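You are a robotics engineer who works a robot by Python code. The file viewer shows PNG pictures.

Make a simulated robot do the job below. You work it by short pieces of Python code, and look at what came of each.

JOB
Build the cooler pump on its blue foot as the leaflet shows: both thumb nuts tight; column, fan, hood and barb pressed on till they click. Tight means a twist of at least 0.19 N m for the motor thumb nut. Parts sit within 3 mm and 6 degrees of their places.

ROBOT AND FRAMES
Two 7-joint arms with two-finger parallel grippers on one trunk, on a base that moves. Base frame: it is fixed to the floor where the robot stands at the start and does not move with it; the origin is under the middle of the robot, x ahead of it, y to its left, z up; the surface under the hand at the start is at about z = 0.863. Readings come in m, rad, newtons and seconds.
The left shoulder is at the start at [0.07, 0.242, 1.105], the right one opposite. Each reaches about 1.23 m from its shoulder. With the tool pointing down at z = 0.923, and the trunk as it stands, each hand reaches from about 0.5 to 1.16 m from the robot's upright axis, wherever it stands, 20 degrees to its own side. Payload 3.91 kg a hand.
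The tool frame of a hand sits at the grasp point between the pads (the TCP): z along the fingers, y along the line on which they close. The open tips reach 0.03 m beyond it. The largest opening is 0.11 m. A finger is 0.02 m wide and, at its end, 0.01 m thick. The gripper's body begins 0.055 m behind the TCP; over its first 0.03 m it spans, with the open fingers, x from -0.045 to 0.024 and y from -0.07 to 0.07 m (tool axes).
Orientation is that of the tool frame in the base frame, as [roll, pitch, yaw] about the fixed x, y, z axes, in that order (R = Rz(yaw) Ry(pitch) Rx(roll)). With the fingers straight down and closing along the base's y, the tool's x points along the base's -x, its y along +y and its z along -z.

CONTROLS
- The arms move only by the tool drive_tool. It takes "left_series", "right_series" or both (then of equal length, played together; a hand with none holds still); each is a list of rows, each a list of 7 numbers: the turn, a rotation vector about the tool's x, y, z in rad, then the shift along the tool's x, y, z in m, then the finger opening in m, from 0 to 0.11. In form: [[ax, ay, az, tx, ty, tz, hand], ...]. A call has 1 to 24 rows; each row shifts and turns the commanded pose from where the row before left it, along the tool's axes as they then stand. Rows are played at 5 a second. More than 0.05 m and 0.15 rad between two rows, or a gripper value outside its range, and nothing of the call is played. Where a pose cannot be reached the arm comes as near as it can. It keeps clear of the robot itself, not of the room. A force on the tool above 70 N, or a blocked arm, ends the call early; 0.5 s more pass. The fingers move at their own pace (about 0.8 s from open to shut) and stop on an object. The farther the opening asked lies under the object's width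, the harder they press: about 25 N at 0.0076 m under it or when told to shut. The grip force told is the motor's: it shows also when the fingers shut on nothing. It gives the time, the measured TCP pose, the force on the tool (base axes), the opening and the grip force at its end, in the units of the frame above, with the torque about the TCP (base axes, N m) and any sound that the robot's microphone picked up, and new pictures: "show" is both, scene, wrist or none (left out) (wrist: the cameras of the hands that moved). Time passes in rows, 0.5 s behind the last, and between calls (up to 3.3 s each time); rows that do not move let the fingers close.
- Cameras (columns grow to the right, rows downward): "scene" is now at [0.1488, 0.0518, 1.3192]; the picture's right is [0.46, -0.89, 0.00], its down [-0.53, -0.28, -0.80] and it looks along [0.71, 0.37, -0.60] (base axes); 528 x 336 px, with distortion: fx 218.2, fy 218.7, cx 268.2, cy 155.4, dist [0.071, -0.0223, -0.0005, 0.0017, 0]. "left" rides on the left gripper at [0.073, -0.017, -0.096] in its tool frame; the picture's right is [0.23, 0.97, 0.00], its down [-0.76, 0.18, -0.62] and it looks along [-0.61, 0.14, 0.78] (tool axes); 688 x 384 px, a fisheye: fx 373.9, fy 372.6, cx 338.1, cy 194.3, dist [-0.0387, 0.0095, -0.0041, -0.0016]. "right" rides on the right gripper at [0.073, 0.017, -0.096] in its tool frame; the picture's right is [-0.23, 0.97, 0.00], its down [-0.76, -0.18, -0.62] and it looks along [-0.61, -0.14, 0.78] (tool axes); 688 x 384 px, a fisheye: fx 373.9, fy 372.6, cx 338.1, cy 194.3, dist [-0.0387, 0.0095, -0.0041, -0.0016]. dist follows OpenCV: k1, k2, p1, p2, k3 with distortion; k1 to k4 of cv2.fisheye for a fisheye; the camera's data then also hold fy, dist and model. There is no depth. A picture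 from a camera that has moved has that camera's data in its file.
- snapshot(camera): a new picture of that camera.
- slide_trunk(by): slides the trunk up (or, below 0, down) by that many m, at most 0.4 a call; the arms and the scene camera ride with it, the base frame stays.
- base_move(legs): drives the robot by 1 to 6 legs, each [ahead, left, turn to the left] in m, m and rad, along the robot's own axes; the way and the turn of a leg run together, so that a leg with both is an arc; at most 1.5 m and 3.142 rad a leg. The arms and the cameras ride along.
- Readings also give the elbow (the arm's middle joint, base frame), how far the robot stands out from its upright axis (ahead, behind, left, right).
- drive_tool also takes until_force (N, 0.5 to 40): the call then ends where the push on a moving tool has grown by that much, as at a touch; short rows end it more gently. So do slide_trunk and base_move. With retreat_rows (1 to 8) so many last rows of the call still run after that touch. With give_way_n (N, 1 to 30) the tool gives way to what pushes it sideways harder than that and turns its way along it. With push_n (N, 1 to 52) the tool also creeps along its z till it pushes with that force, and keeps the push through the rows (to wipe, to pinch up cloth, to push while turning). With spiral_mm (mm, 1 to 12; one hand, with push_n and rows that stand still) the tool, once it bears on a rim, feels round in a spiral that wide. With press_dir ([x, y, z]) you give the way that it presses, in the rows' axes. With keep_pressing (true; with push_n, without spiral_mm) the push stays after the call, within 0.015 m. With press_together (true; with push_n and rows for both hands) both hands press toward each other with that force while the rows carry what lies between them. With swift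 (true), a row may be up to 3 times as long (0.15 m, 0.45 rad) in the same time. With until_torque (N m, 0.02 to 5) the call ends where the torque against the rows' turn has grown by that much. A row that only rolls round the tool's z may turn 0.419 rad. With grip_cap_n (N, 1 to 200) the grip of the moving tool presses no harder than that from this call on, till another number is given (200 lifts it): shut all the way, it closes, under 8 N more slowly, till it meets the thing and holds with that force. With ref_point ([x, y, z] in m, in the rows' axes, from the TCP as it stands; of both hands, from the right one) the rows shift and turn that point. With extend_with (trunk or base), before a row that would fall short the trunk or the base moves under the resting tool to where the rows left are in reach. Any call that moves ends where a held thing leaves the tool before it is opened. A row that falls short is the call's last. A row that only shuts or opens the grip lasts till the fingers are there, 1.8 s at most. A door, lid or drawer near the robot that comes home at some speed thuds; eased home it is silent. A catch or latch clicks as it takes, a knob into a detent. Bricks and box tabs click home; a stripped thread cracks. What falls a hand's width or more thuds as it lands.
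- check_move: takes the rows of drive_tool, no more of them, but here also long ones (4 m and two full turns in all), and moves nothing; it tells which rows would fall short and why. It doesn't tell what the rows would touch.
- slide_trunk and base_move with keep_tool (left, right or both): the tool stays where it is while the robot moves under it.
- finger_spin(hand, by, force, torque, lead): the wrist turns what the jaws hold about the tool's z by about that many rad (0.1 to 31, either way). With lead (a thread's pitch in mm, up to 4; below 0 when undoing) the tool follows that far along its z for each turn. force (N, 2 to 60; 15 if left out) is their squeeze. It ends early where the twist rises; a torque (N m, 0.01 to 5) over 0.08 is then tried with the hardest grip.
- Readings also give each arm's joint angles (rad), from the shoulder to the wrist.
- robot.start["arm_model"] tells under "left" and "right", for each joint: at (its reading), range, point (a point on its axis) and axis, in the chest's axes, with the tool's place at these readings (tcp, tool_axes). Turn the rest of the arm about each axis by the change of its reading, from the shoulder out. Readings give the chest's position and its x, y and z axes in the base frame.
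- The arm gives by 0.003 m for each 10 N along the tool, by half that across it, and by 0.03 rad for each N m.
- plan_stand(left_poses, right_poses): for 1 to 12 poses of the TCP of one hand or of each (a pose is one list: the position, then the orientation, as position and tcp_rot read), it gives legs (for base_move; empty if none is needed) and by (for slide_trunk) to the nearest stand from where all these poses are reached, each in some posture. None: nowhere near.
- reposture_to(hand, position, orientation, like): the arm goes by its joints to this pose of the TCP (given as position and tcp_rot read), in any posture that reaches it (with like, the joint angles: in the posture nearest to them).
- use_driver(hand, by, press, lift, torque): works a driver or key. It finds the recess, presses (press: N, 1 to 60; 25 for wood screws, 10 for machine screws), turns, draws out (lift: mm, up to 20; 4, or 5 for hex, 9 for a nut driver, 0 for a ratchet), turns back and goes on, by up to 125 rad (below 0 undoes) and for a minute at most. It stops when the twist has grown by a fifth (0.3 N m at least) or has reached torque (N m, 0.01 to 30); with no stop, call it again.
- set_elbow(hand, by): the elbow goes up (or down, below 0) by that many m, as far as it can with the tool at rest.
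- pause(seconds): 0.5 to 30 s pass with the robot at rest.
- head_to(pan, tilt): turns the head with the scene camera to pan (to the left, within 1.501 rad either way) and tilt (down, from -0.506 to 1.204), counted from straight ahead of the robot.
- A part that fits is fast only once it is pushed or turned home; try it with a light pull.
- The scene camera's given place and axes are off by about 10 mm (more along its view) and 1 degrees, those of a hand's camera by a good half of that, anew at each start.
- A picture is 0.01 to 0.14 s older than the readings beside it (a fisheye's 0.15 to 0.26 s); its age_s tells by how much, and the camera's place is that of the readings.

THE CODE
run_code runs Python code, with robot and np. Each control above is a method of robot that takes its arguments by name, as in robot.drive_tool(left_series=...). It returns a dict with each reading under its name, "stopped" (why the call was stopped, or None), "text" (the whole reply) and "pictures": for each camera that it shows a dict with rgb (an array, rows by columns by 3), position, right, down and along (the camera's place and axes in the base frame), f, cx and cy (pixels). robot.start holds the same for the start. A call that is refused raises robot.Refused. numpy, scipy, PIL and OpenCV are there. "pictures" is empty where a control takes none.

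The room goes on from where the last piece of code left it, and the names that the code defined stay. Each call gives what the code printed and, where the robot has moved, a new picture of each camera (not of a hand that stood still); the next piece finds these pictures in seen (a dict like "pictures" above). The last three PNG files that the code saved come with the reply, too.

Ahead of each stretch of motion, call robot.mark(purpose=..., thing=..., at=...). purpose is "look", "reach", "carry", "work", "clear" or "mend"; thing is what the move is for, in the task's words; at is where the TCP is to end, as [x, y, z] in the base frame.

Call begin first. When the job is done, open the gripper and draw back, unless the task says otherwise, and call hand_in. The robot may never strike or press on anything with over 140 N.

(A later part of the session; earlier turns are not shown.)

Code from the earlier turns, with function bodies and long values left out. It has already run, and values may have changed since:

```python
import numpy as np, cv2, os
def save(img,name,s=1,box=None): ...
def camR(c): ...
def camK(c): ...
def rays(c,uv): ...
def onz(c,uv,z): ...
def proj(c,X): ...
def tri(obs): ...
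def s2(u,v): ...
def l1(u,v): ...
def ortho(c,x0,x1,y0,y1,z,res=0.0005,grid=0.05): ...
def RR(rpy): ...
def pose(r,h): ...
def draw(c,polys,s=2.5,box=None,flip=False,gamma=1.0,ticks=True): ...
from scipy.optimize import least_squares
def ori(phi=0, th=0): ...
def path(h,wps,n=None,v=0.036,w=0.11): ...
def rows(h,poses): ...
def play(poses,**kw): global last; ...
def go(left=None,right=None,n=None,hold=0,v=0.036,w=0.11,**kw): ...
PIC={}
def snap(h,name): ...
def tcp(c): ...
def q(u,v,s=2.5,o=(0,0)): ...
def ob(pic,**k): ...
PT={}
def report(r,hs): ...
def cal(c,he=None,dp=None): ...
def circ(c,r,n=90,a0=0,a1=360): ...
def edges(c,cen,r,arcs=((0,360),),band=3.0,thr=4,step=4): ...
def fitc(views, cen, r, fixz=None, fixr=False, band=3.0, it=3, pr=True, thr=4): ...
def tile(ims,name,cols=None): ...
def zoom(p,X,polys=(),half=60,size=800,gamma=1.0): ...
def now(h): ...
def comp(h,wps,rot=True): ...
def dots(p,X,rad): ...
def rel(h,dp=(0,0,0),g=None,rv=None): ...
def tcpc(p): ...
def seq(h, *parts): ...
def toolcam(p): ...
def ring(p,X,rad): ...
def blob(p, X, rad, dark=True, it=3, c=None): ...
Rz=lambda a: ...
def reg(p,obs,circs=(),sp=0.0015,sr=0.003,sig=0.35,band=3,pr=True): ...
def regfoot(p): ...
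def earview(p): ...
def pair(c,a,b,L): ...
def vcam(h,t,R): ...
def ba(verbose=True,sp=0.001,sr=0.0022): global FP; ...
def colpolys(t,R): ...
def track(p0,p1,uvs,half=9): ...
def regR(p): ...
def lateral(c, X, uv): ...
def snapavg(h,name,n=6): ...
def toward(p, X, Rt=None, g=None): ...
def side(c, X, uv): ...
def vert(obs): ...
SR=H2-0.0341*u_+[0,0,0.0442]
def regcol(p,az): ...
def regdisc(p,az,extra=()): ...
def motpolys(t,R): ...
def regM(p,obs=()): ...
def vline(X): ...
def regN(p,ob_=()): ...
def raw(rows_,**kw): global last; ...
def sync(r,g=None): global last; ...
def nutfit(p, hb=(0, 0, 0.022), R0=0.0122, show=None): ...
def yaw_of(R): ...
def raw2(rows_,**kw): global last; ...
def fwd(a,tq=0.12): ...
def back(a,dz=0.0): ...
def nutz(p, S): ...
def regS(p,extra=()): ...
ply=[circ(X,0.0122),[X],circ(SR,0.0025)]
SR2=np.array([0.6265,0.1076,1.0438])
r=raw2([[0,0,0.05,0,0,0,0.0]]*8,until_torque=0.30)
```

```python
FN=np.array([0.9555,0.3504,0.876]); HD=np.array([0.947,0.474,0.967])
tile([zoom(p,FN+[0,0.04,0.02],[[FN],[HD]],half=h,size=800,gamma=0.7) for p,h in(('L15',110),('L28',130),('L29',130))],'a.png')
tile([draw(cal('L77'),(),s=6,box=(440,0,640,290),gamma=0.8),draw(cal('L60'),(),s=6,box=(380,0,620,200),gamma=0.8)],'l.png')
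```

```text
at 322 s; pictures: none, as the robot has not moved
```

View /workdir/runs/start0/a.png

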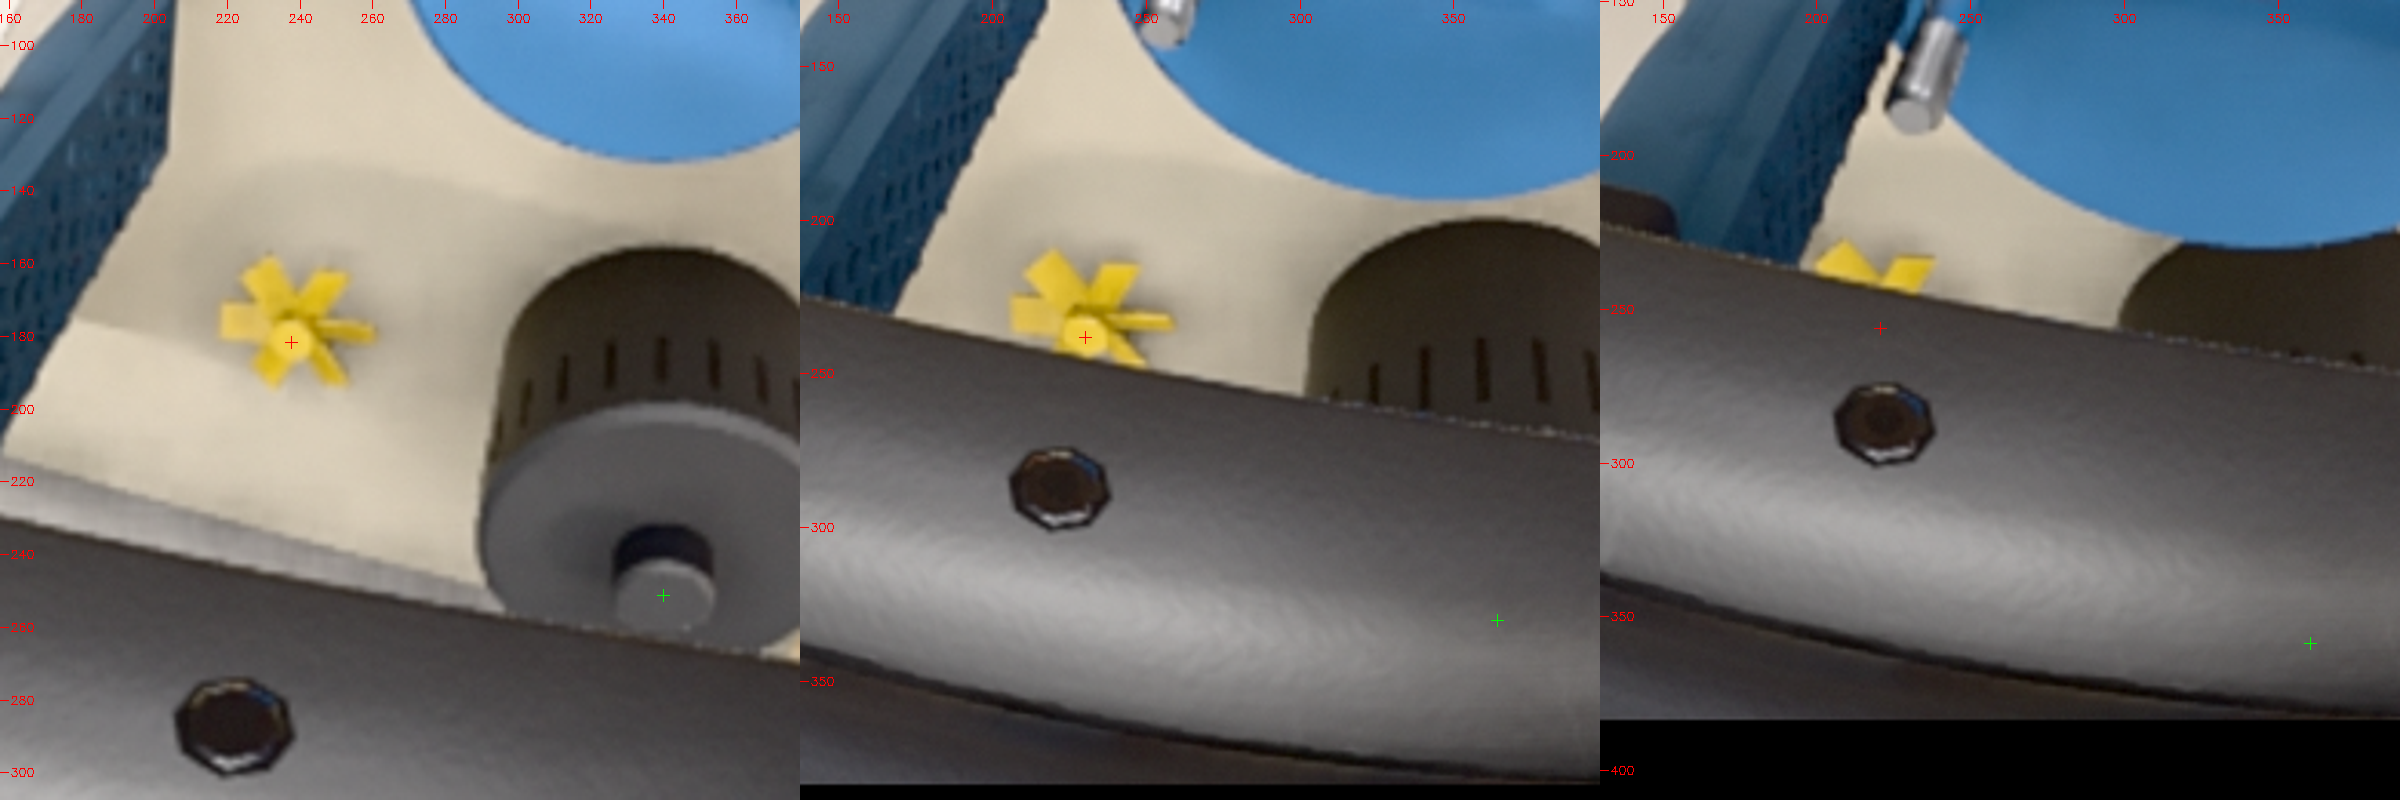

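View /workdir/runs/start0/l.png

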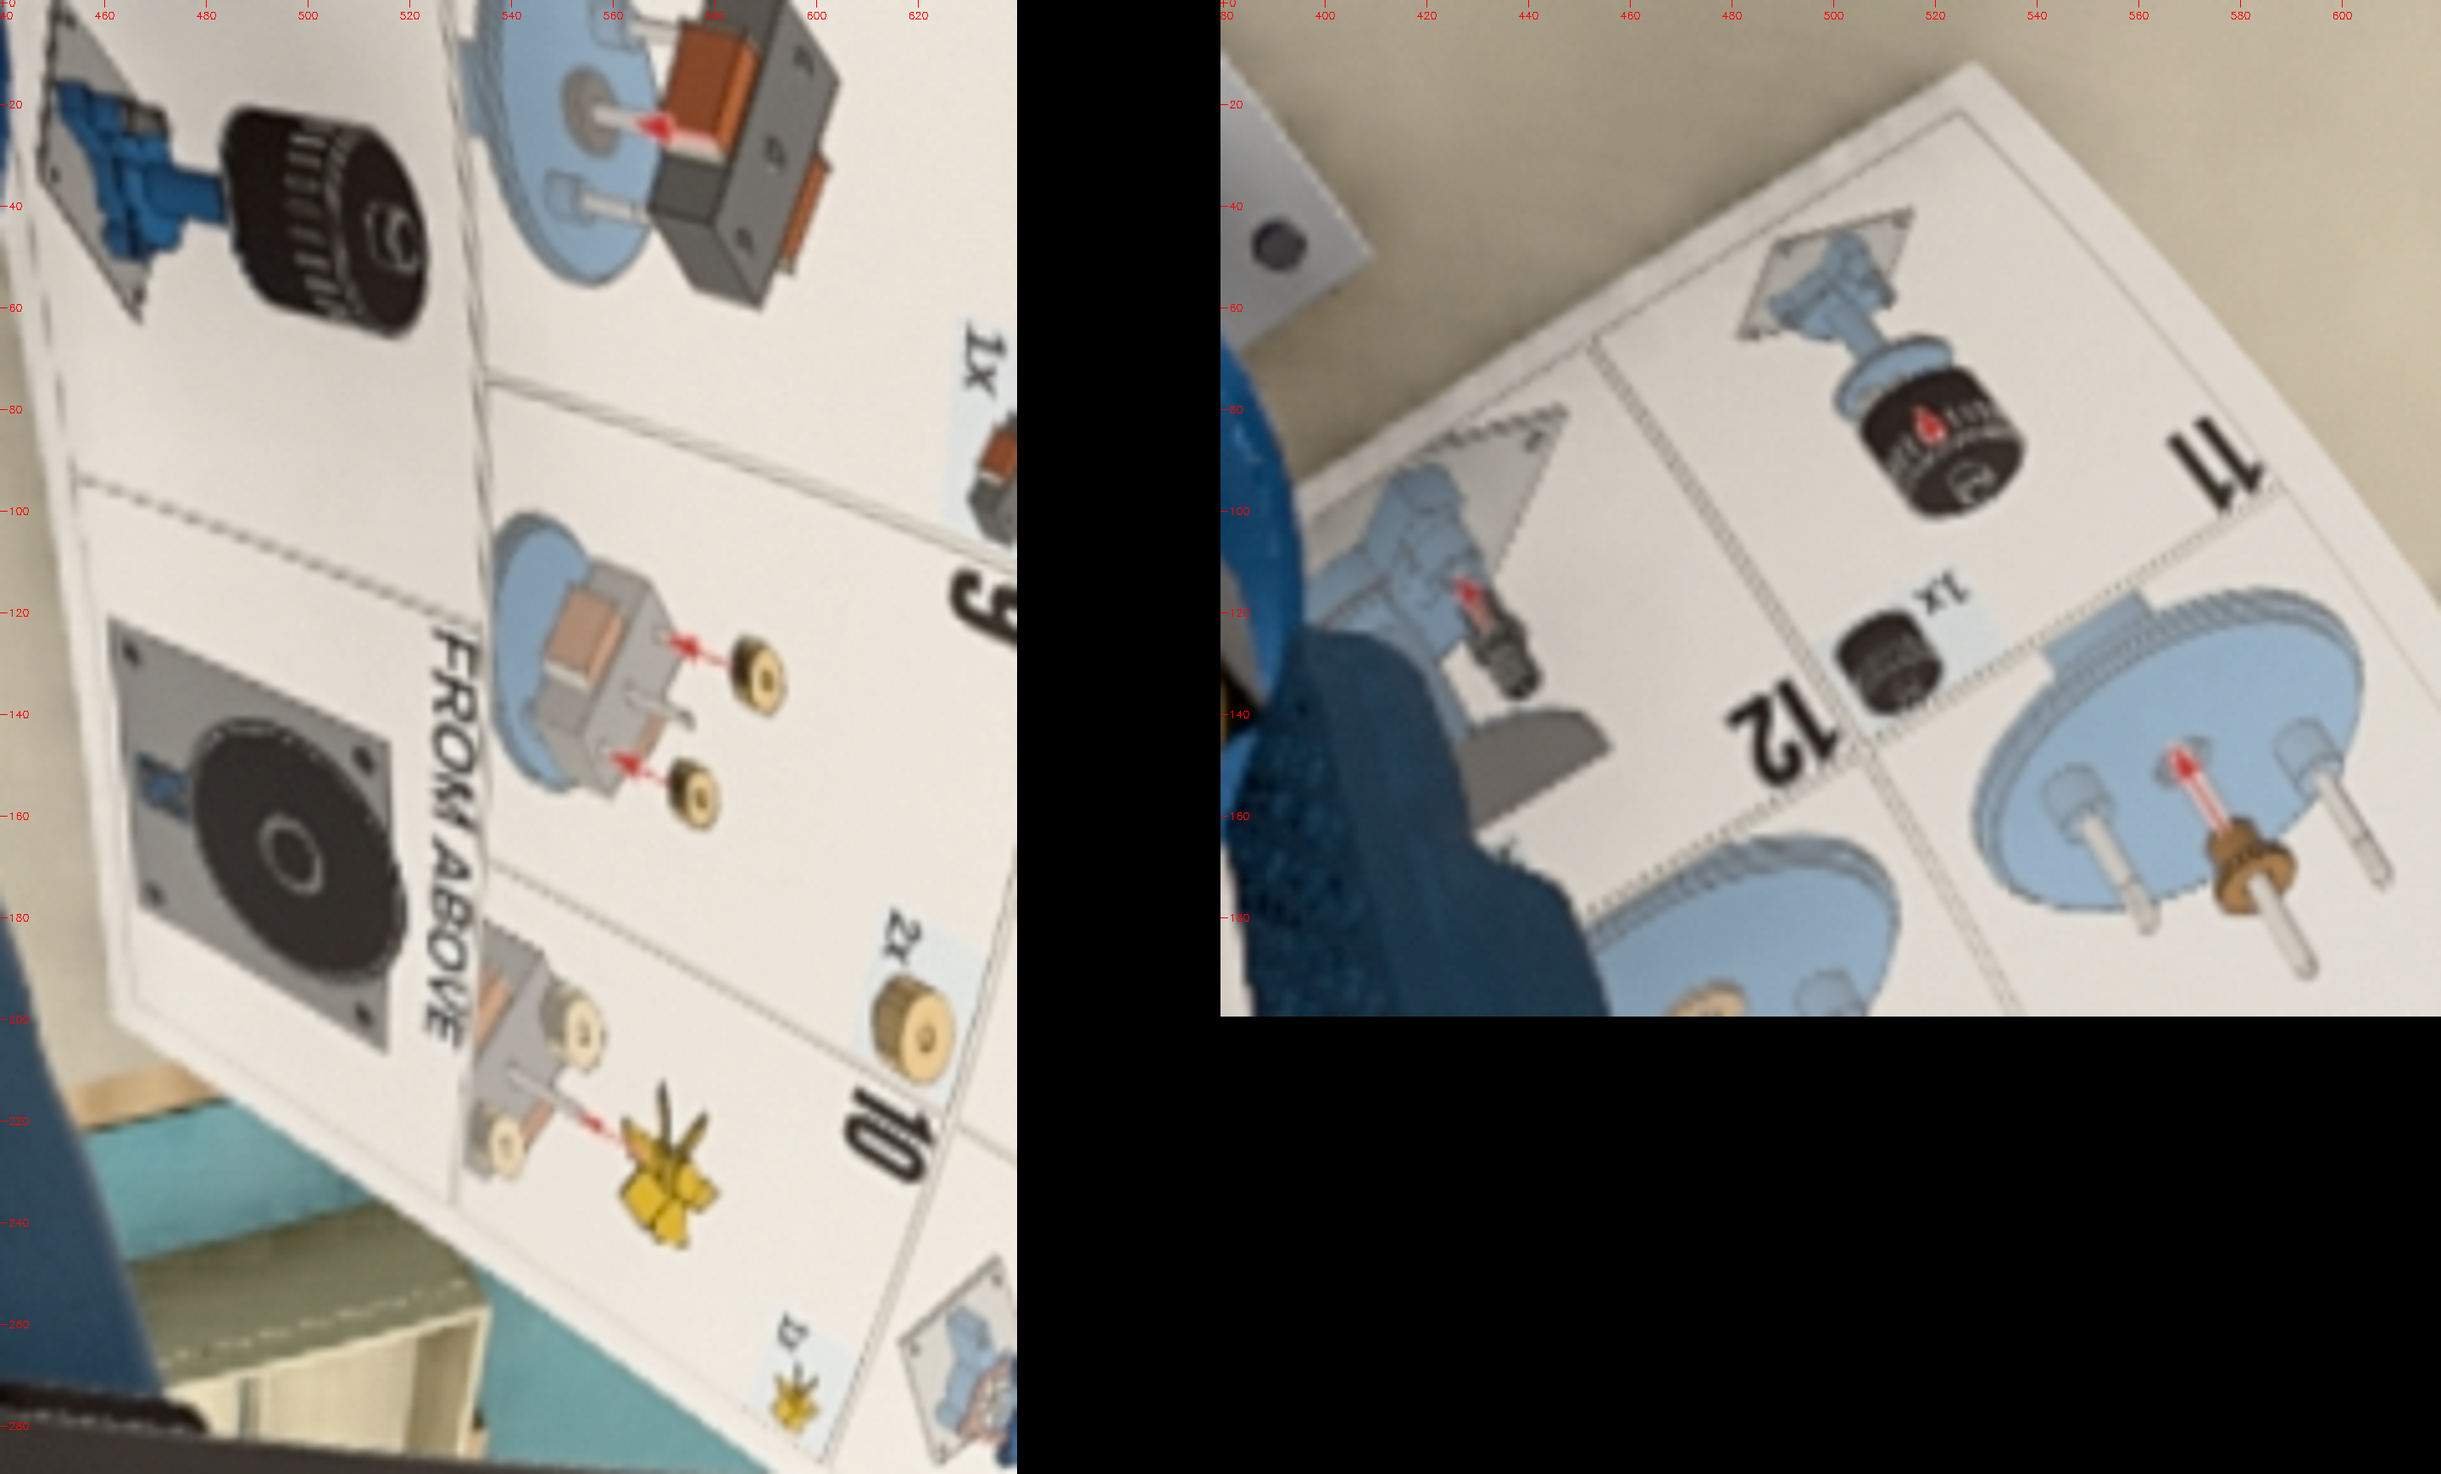

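```python
LC=np.array([0.87,0.30,1.10])
pl_=[[FN],[HD],np.array([[0.724,0.313,0.863],LC]),np.array([[1.04,y,0.863] for y in np.linspace(0.1,0.6,10)])]
tile([draw(cal(p),pl_,s=1.8,gamma=0.8) for p in('L15','L1','L2','L11')],'a.png',cols=2)
tile([draw(cal('S75'),pl_,s=4,box=(130,0,460,230),gamma=0.9),draw(cal('R75'),pl_,s=4,box=(400,0,688,230),gamma=0.8)],'s.png')
```

```text
at 322 s; pictures: none, as the robot has not moved
```

View /workdir/runs/start0/a.png

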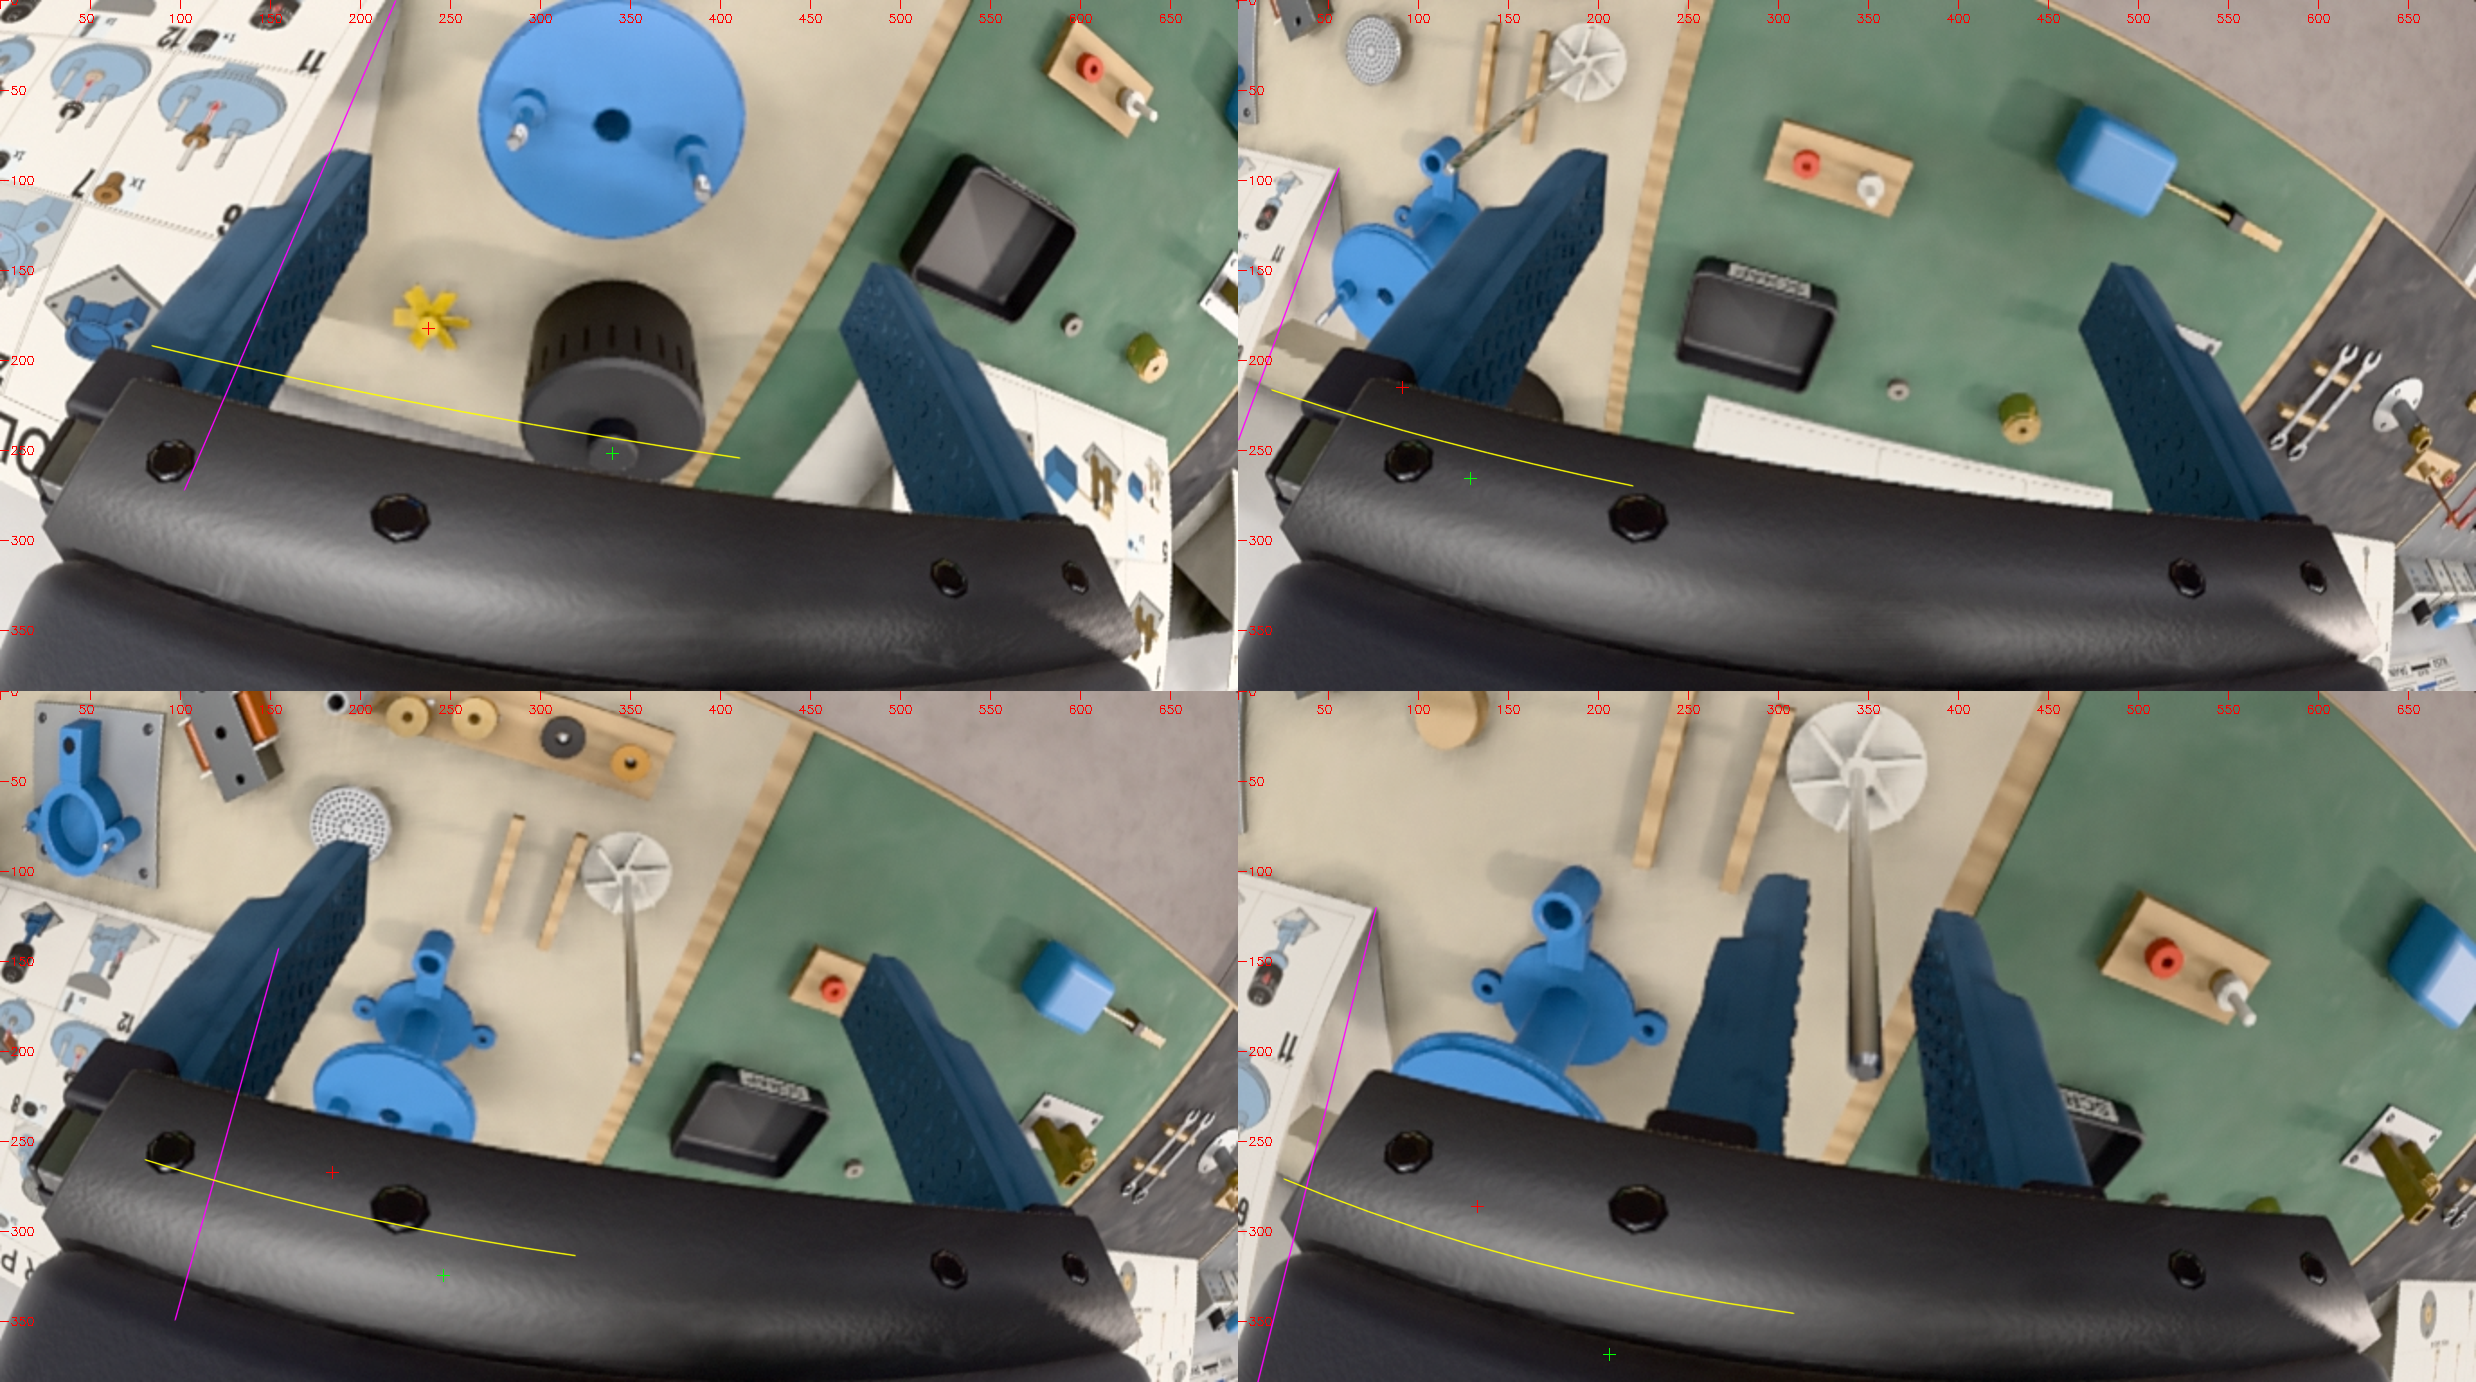

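View /workdir/runs/start0/s.png

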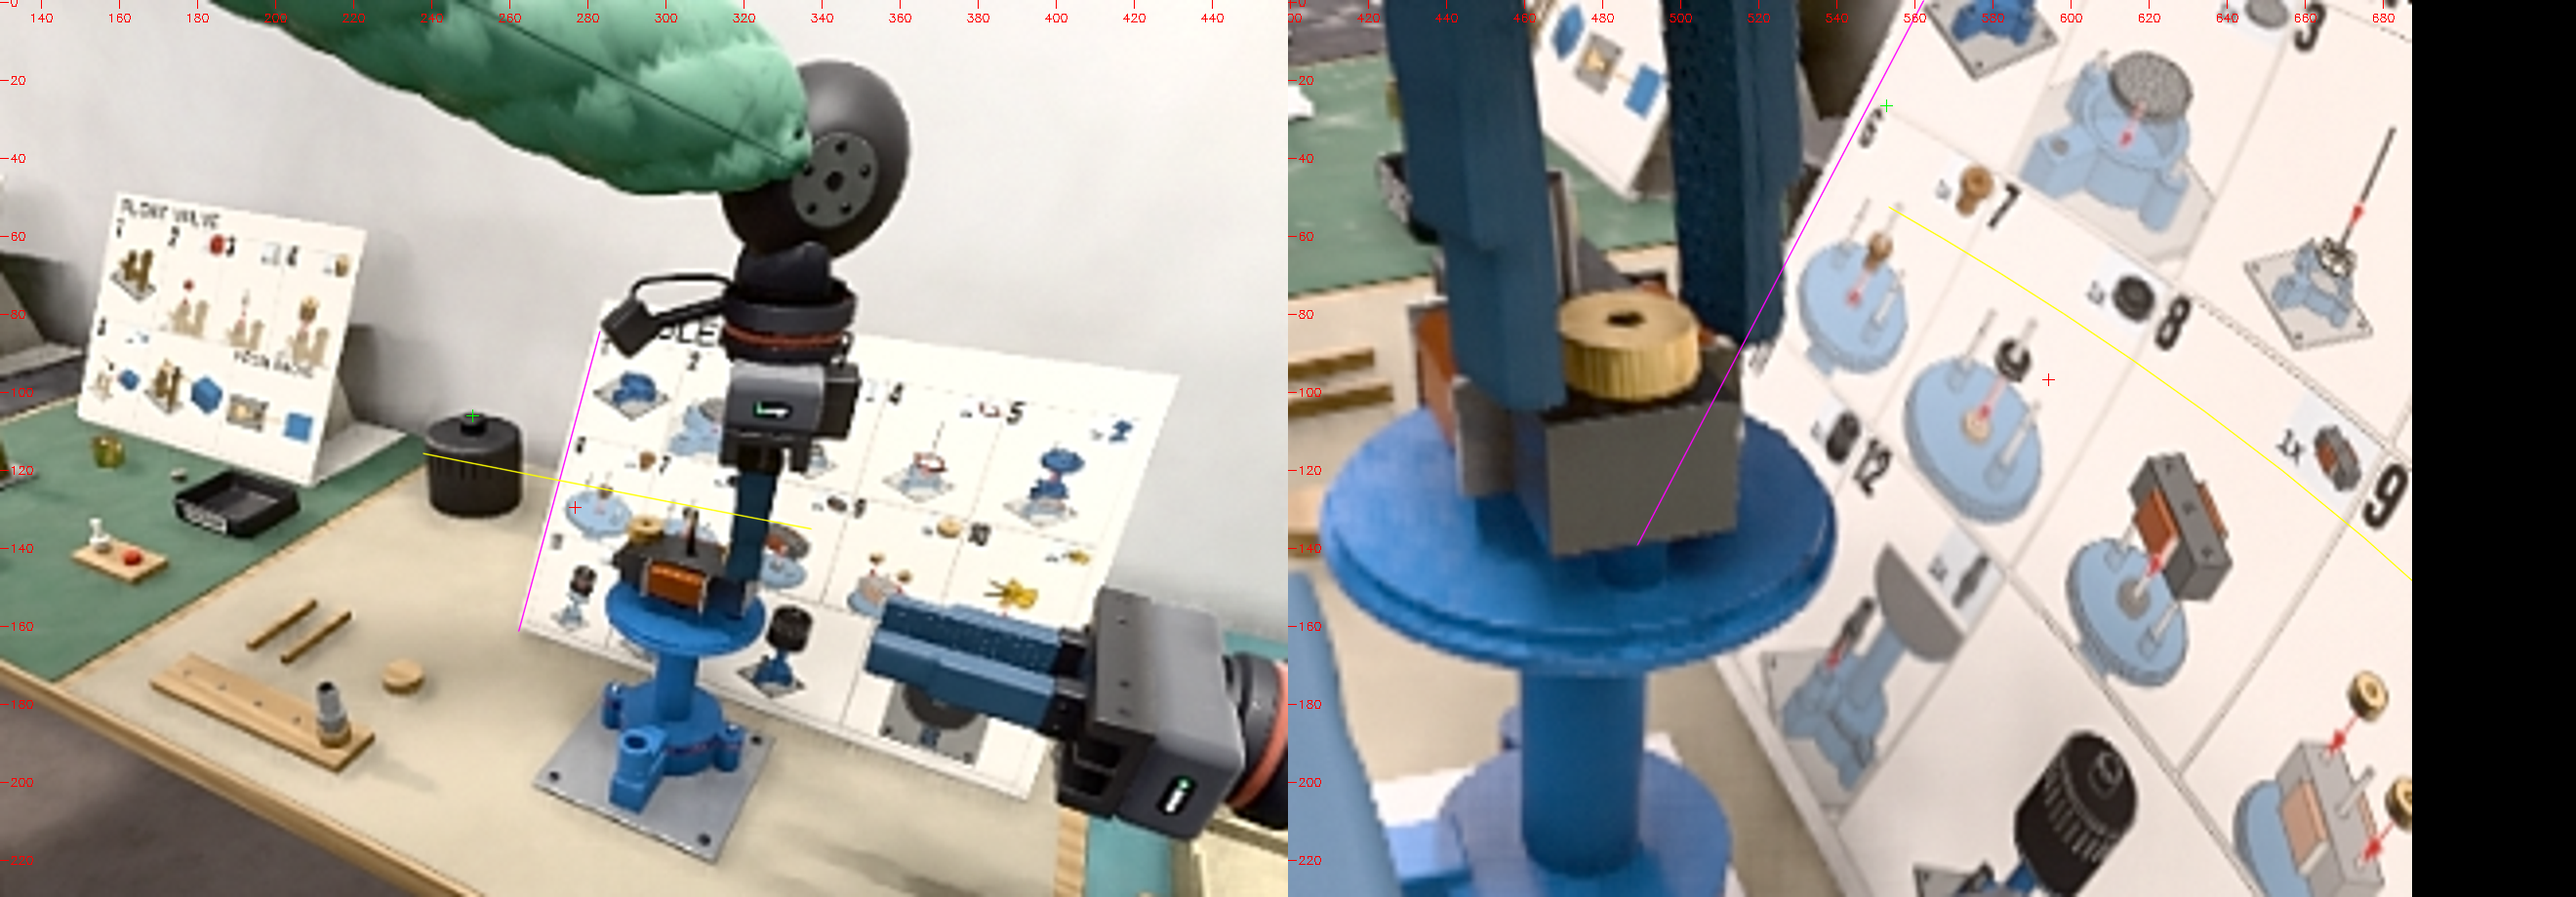

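```python
EO=[('L15',(214,0)),('L15',(138,115)),('L11',(76,120)),('L11',(12,310)),('L1',(55.5,93)),('L1',(0,212)),('L60',(527.5,11.5)),('L60',(620,113)),('R75',(563,0)),('R75',(528,66)),('S75',(262.5,161)),('S75',(284.5,76.5))]
def f(x):
    a=np.array([x[0],x[1],0.865]); d=np.array([x[2],x[3],1.0]); o=[]
    for p,uv in EO:
        c=cal(p); r_=rays(c,uv)[0]; n=np.cross(r_,d); n/=np.linalg.norm(n); o.append((a-c['position'])@n)
    return np.array(o)*1e3
s=least_squares(f,[0.724,0.313,0.6,-0.06]); print(s.x,np.round(s.fun,1))
a=np.array([s.x[0],s.x[1],0.865]); d=np.array([s.x[2],s.x[3],1.0])
hs=np.linspace(0.15,0.35,201); uv=proj(cal('S75'),a+hs[:,None]*d); k=np.argmin(np.abs(uv[:,1]-76.5)); LC=a+hs[k]*d; LB=a; print('corner',LC)
ex=np.array([0.681-0.724,-0.103-0.313,0]); 
LEAF=np.array([a+h*d+f_*ex for h in np.linspace(0,hs[k],60) for f_ in np.linspace(0,1,80)])
HOODP=np.vstack([circ([0.947,0.474,z],0.058,60) for z in np.linspace(0.865,0.952,10)]+[circ([0.947,0.474,0.968],0.013,12)])
def clr(P,t,R,w=0.03):
    q=(P-t)@R
    def box(lo,hi): return np.linalg.norm(np.maximum(0,np.maximum(np.array(lo)-q,q-np.array(hi))),axis=1).min()
    def sph(c,r_): return np.linalg.norm(q-np.array(c),axis=1).min()-r_
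    return dict(f=box((-.011,-w/2-.018,-.055),(.011,w/2+.018,.032)),b=box((-.045,-.07,-.115),(.024,.07,-.055)),w=min([sph((0,0,z),0.045) for z in np.arange(-.12,-.22,-.02)]+[sph((0,0,-.25),0.065)]),c=min(sph((.08,-.018,-.108),0.028),sph((.055,-.01,-.135),0.028)))
for yaw in(0,-15,-25,-35,-45):
    R=ori(yaw,0); o=[clr(LEAF,np.array([0.952,0.35,z]),R) for z in np.arange(0.905,1.2,0.01)]
    print(yaw,{k:round(min(a_[k] for a_ in o),3) for k in o[0]},{k:round(v,3) for k,v in o[0].items()},{k:round(v,3) for k,v in clr(HOODP,np.array([0.952,0.35,0.905]),R).items()})
save(np.hstack([zoom('L15',FN-[0.005,0,0],half=28,size=840,gamma=1.6),zoom('L28',FN-[0.005,0,0],half=35,size=840,gamma=1.6)]),'l.png')
```

```text
[ 0.7155  0.3195  0.6044 -0.0917] [-1.4 -8.4  0.1  2.6  1.1 -1.8  3.3 18.7 -6.2 -5.7 -8.7  2.1]
corner [0.8733 0.2956 1.126 ]
0 {'f': np.float64(0.071), 'b': np.float64(0.055), 'w': np.float64(0.035), 'c': np.float64(0.008)} {'f': np.float64(0.144), 'b': np.float64(0.102), 'w': np.float64(0.035), 'c': np.float64(0.036)} {'f': np.float64(0.033), 'b': np.float64(0.008), 'w': np.float64(0.054), 'c': np.float64(0.091)}
-15 {'f': np.float64(0.065), 'b': np.float64(0.038), 'w': np.float64(0.035), 'c': np.float64(0.029)} {'f': np.float64(0.138), 'b': np.float64(0.088), 'w': np.float64(0.035), 'c': np.float64(0.047)} {'f': np.float64(0.032), 'b': np.float64(0.008), 'w': np.float64(0.054), 'c': np.float64(0.077)}
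-25 {'f': np.float64(0.062), 'b': np.float64(0.027), 'w': np.float64(0.035), 'c': np.float64(0.043)} {'f': np.float64(0.134), 'b': np.float64(0.078), 'w': np.float64(0.035), 'c': np.float64(0.058)} {'f': np.float64(0.032), 'b': np.float64(0.008), 'w': np.float64(0.054), 'c': np.float64(0.067)}
-35 {'f': np.float64(0.061), 'b': np.float64(0.022), 'w': np.float64(0.035), 'c': np.float64(0.055)} {'f': np.float64(0.132), 'b': np.float64(0.071), 'w': np.float64(0.035), 'c': np.float64(0.071)} {'f': np.float64(0.034), 'b': np.float64(0.008), 'w': np.float64(0.054), 'c': np.float64(0.057)}
-45 {'f': np.float64(0.061), 'b': np.float64(0.024), 'w': np.float64(0.035), 'c': np.float64(0.064)} {'f': np.float64(0.13), 'b': np.float64(0.067), 'w': np.float64(0.035), 'c': np.float64(0.081)} {'f': np.float64(0.037), 'b': np.float64(0.014), 'w': np.float64(0.054), 'c': np.float64(0.048)}
at 322 s; pictures: l.png
```

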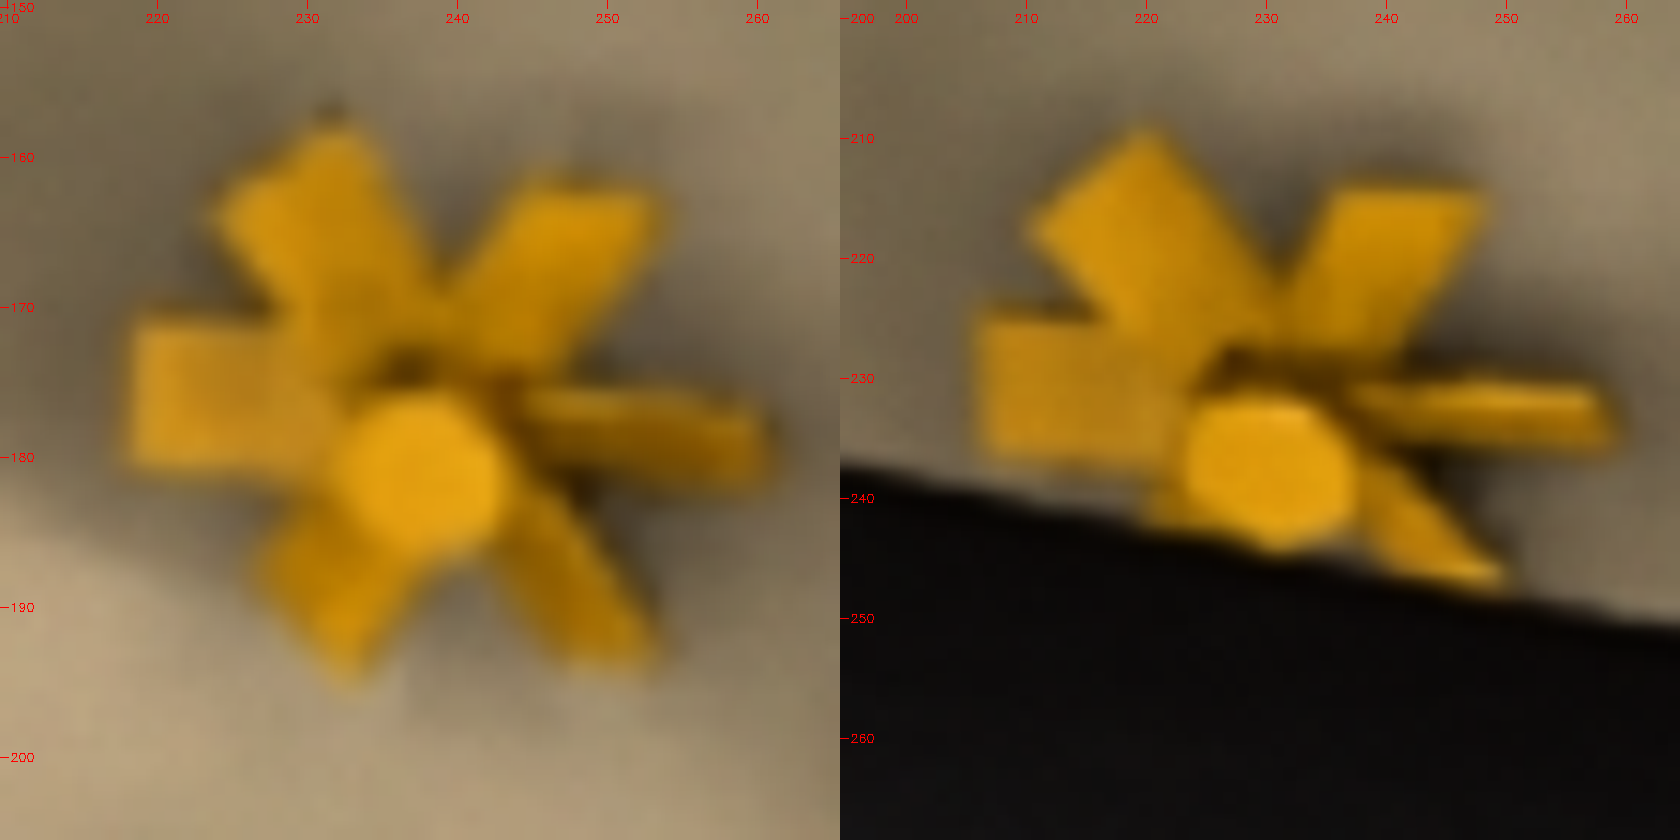

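```python
W=comp('left',[((0.6257,0.1075,1.108),ori(-125,0),0.031),((0.66,0.26,1.12),ori(-85,0),None),((0.80,0.41,1.09),ori(-45,0),None),((0.925,0.39,1.035),ori(-30,0),None),((0.951,0.353,0.99),ori(-30,0),None),((0.951,0.351,0.95),ori(-30,0),None)])
sq=seq('left',('g',0.031),('m',W,23))
for p,R,g in sq['left']: print(np.round(p,3),round(yaw_of(R)),{k:round(float(v),3) for k,v in clr(LEAF,p,R).items()},round(min(clr(HOODP,p,R).values()),3))
rw=np.array(rows('left',sq['left'])); print(np.linalg.norm(rw[:,:3],axis=1).max(),np.linalg.norm(rw[:,3:6],axis=1).max())
print(robot.check_move(left_series=rw.tolist())['text'])
```

```text
[0.626 0.108 1.073] -129 {'f': 0.121, 'b': 0.134, 'w': 0.184, 'c': 0.171} 0.392
[0.626 0.108 1.082] -128 {'f': 0.125, 'b': 0.138, 'w': 0.188, 'c': 0.176} 0.397
[0.626 0.108 1.105] -126 {'f': 0.137, 'b': 0.149, 'w': 0.2, 'c': 0.191} 0.411
[0.627 0.113 1.111] -120 {'f': 0.139, 'b': 0.151, 'w': 0.203, 'c': 0.2} 0.413
[0.63  0.13  1.114] -113 {'f': 0.139, 'b': 0.151, 'w': 0.203, 'c': 0.208} 0.408
[0.635 0.155 1.117] -107 {'f': 0.139, 'b': 0.151, 'w': 0.203, 'c': 0.215} 0.388
[0.641 0.185 1.118] -101 {'f': 0.138, 'b': 0.151, 'w': 0.201, 'c': 0.221} 0.362
[0.648 0.216 1.119] -95 {'f': 0.136, 'b': 0.149, 'w': 0.199, 'c': 0.226} 0.335
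[0.655 0.245 1.119] -89 {'f': 0.131, 'b': 0.142, 'w': 0.195, 'c': 0.23} 0.311
[0.665 0.271 1.119] -82 {'f': 0.125, 'b': 0.133, 'w': 0.189, 'c': 0.232} 0.289
[0.679 0.299 1.118] -76 {'f': 0.115, 'b': 0.121, 'w': 0.179, 'c': 0.229} 0.264
[0.698 0.33  1.114] -70 {'f': 0.101, 'b': 0.104, 'w': 0.164, 'c': 0.224} 0.235
[0.721 0.36  1.109] -64 {'f': 0.097, 'b': 0.097, 'w': 0.15, 'c': 0.218} 0.205
[0.747 0.386 1.103] -57 {'f': 0.103, 'b': 0.104, 'w': 0.139, 'c': 0.211} 0.174
[0.773 0.404 1.097] -51 {'f': 0.099, 'b': 0.103, 'w': 0.128, 'c': 0.201} 0.147
[0.8  0.41 1.09] -45 {'f': 0.085, 'b': 0.087, 'w': 0.115, 'c': 0.185} 0.125
[0.832 0.409 1.08 ] -41 {'f': 0.074, 'b': 0.058, 'w': 0.096, 'c': 0.162} 0.104
[0.869 0.404 1.067] -37 {'f': 0.072, 'b': 0.026, 'w': 0.079, 'c': 0.135} 0.084
[0.903 0.398 1.051] -33 {'f': 0.073, 'b': 0.031, 'w': 0.07, 'c': 0.111} 0.066
[0.928 0.389 1.032] -30 {'f': 0.082, 'b': 0.038, 'w': 0.066, 'c': 0.091} 0.048
[0.946 0.364 1.009] -30 {'f': 0.084, 'b': 0.026, 'w': 0.055, 'c': 0.063} 0.03
[0.951 0.352 0.979] -30 {'f': 0.097, 'b': 0.036, 'w': 0.052, 'c': 0.052} 0.03
[0.951 0.351 0.957] -30 {'f': 0.107, 'b': 0.047, 'w': 0.051, 'c': 0.054} 0.031
[0.951 0.351 0.95 ] -30 {'f': 0.111, 'b': 0.051, 'w': 0.051, 'c': 0.055} 0.032
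0.10873581223452268 0.03932593229346065
every row is in reach
at 322 s; pictures: scene
```

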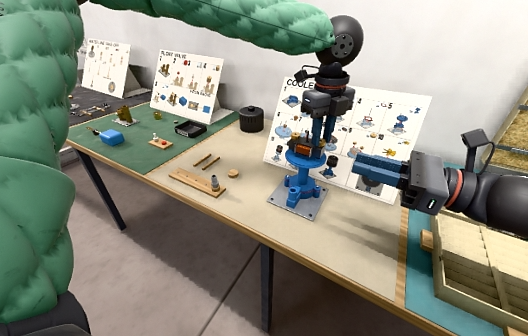

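```python
robot.mark(purpose='reach',thing='fan',at=[0.951,0.351,0.908])
W=comp('left',[((0.6257,0.1075,1.112),ori(-125,0),0.031),((0.66,0.27,1.122),ori(-85,0),None),((0.80,0.428,1.09),ori(-45,0),None),((0.928,0.405,1.035),ori(-30,0),None),((0.951,0.355,0.99),ori(-30,0),None),((0.951,0.351,0.95),ori(-30,0),None)])
r=play(seq('left',('g',0.031),('m',W,23)))
snap('left','L78'); t,R=tcp(PIC['L78']); print(t,yaw_of(R),R[:,2])
save(zoom('L78',FN,[[FN]],half=90,size=1000,gamma=1.2),'l.png')
```

```text
left p [0.9543 0.3492 0.9478] dp(mm) [ 3.  -2.  -1.7] dR(mrad) [-4.  3. -1.] F [-0.8, -0.1, -0.2] T [-0.01, 0.0, -0.01] w 0.0306 g 0.1 elb [0.4963, 0.5278, 1.2852]
[0.9532 0.3489 0.9463] -30.136249904265 [ 0.0008 -0.0009 -1.    ]
at 328 s; pictures: scene, right, left, l.png
```

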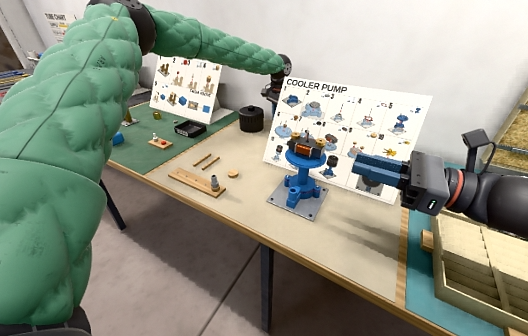

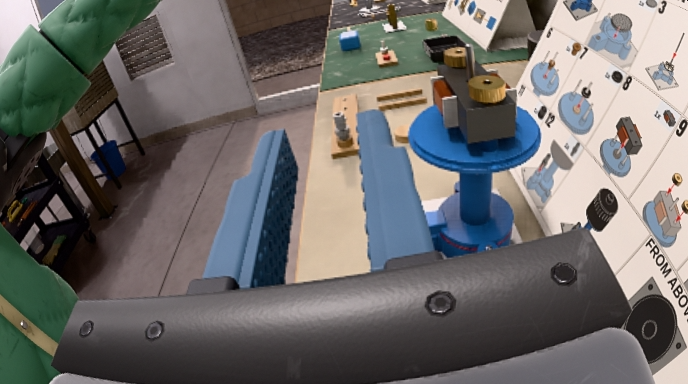

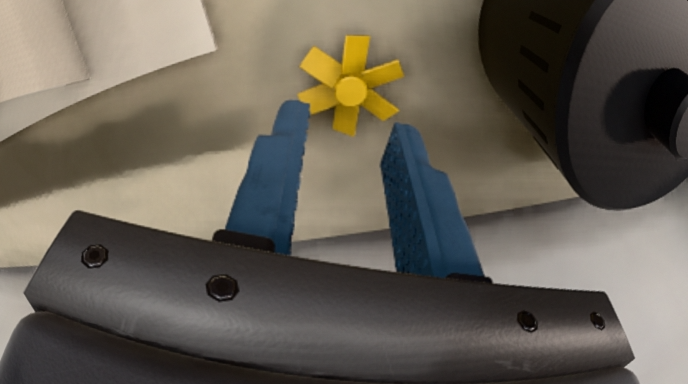

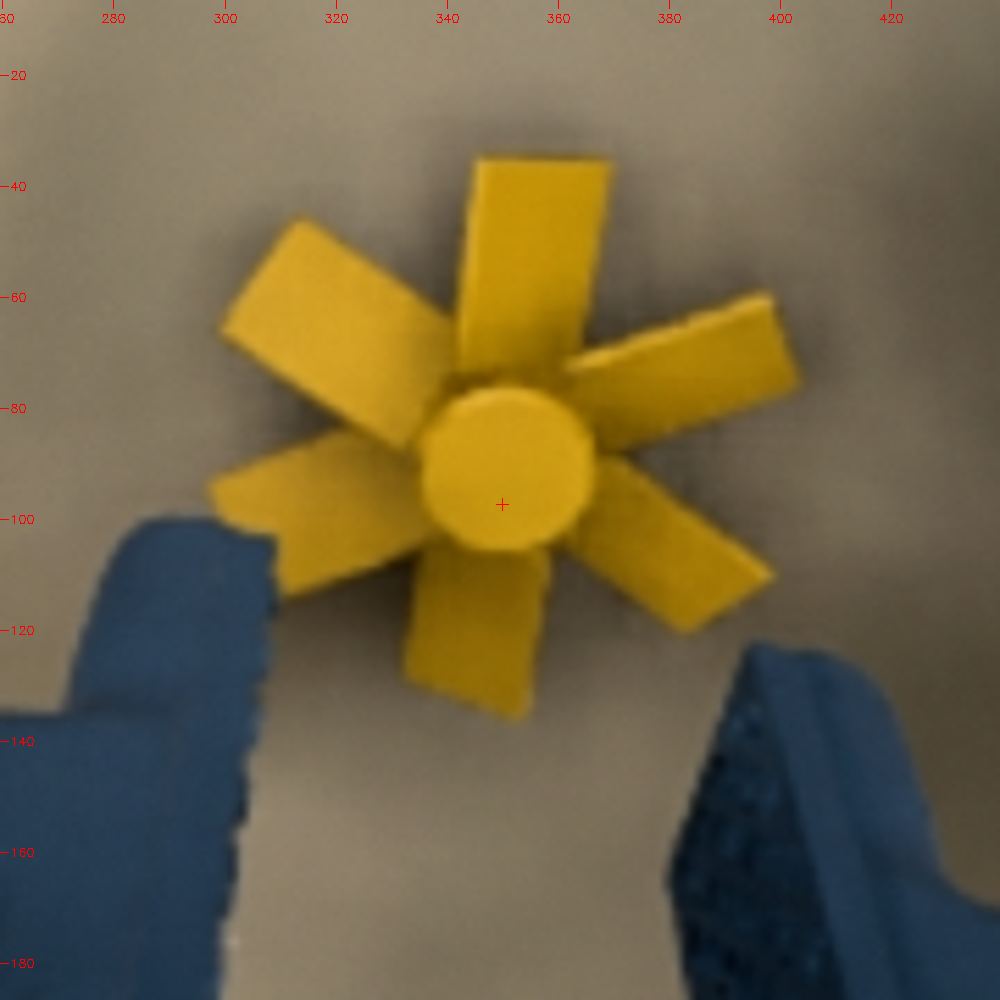

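```python
u0,v0=np.round(proj(cal('L78'),FN)).astype(int)-90
zz=lambda x,y:(u0+(x+.5)/5.5556-.5,v0+(y+.5)/5.5556-.5)
top={0:(476,157),1:(769,292),2:(776,576),3:(529,720),5:(219,329)}
bot={0:(614,160),1:(803,384),2:(687,634),3:(404,679),4:(208,484),5:(301,215)}
c=cal('L78')
for zb in(0.863,0.866):
    def mdl(x,k,tp):
        a=(x[3] if tp else x[4])-k*np.pi/3
        return np.array([x[0]+x[2]*np.cos(a),x[1]+x[2]*np.sin(a),x[5] if tp else zb])
    def f(x):
        return np.concatenate([proj(c,mdl(x,k,1))-zz(*v) for k,v in top.items()]+[proj(c,mdl(x,k,0))-zz(*v) for k,v in bot.items()]+[proj(c,np.array([x[0],x[1],x[6]]))-zz(507,468)])
    s=least_squares(f,[0.951,0.351,0.025,2.9,2.5,0.871,0.88],x_scale=[1e-3]*3+[.05,.05,1e-3,1e-3]); print(np.round(s.x,4),np.round(np.abs(s.fun).max(),1))
    print(fitc(['L78'],[s.x[0],s.x[1],s.x[6]],0.0075))
    if zb==0.863: FX=s.x.copy()
print(tri([(c,zz(507,468)),(cal('L15'),(237.7,181.2)),(cal('L28'),(230.3,238))]))
save(draw(c,[circ([0.947,0.474,0.863],0.058),circ([0.947,0.474,0.952],0.058),circ(HD,0.0125)],s=3,box=(400,0,688,260),gamma=0.6),'l.png')
```

```text
[0.954  0.3514 0.0274 2.9361 2.5096 0.8684 0.8721] 0.7
['L78'] [954.09 351.32 872.13   7.73] n [90] med 0.1
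[0.9541 0.3513 0.8721 0.0077]
[0.9528 0.3516 0.0269 2.9361 2.5096 0.8713 0.875 ] 0.7
['L78'] [952.93 351.58 874.98   7.59] n [90] med 0.1
[0.9529 0.3516 0.875  0.0076]
(array([0.9504, 0.3517, 0.881 ]), [np.float64(0.00047164931427207384), np.float64(0.0004914118916171357), np.float64(0.00019309430284694654)])
at 328 s; pictures: l.png
```

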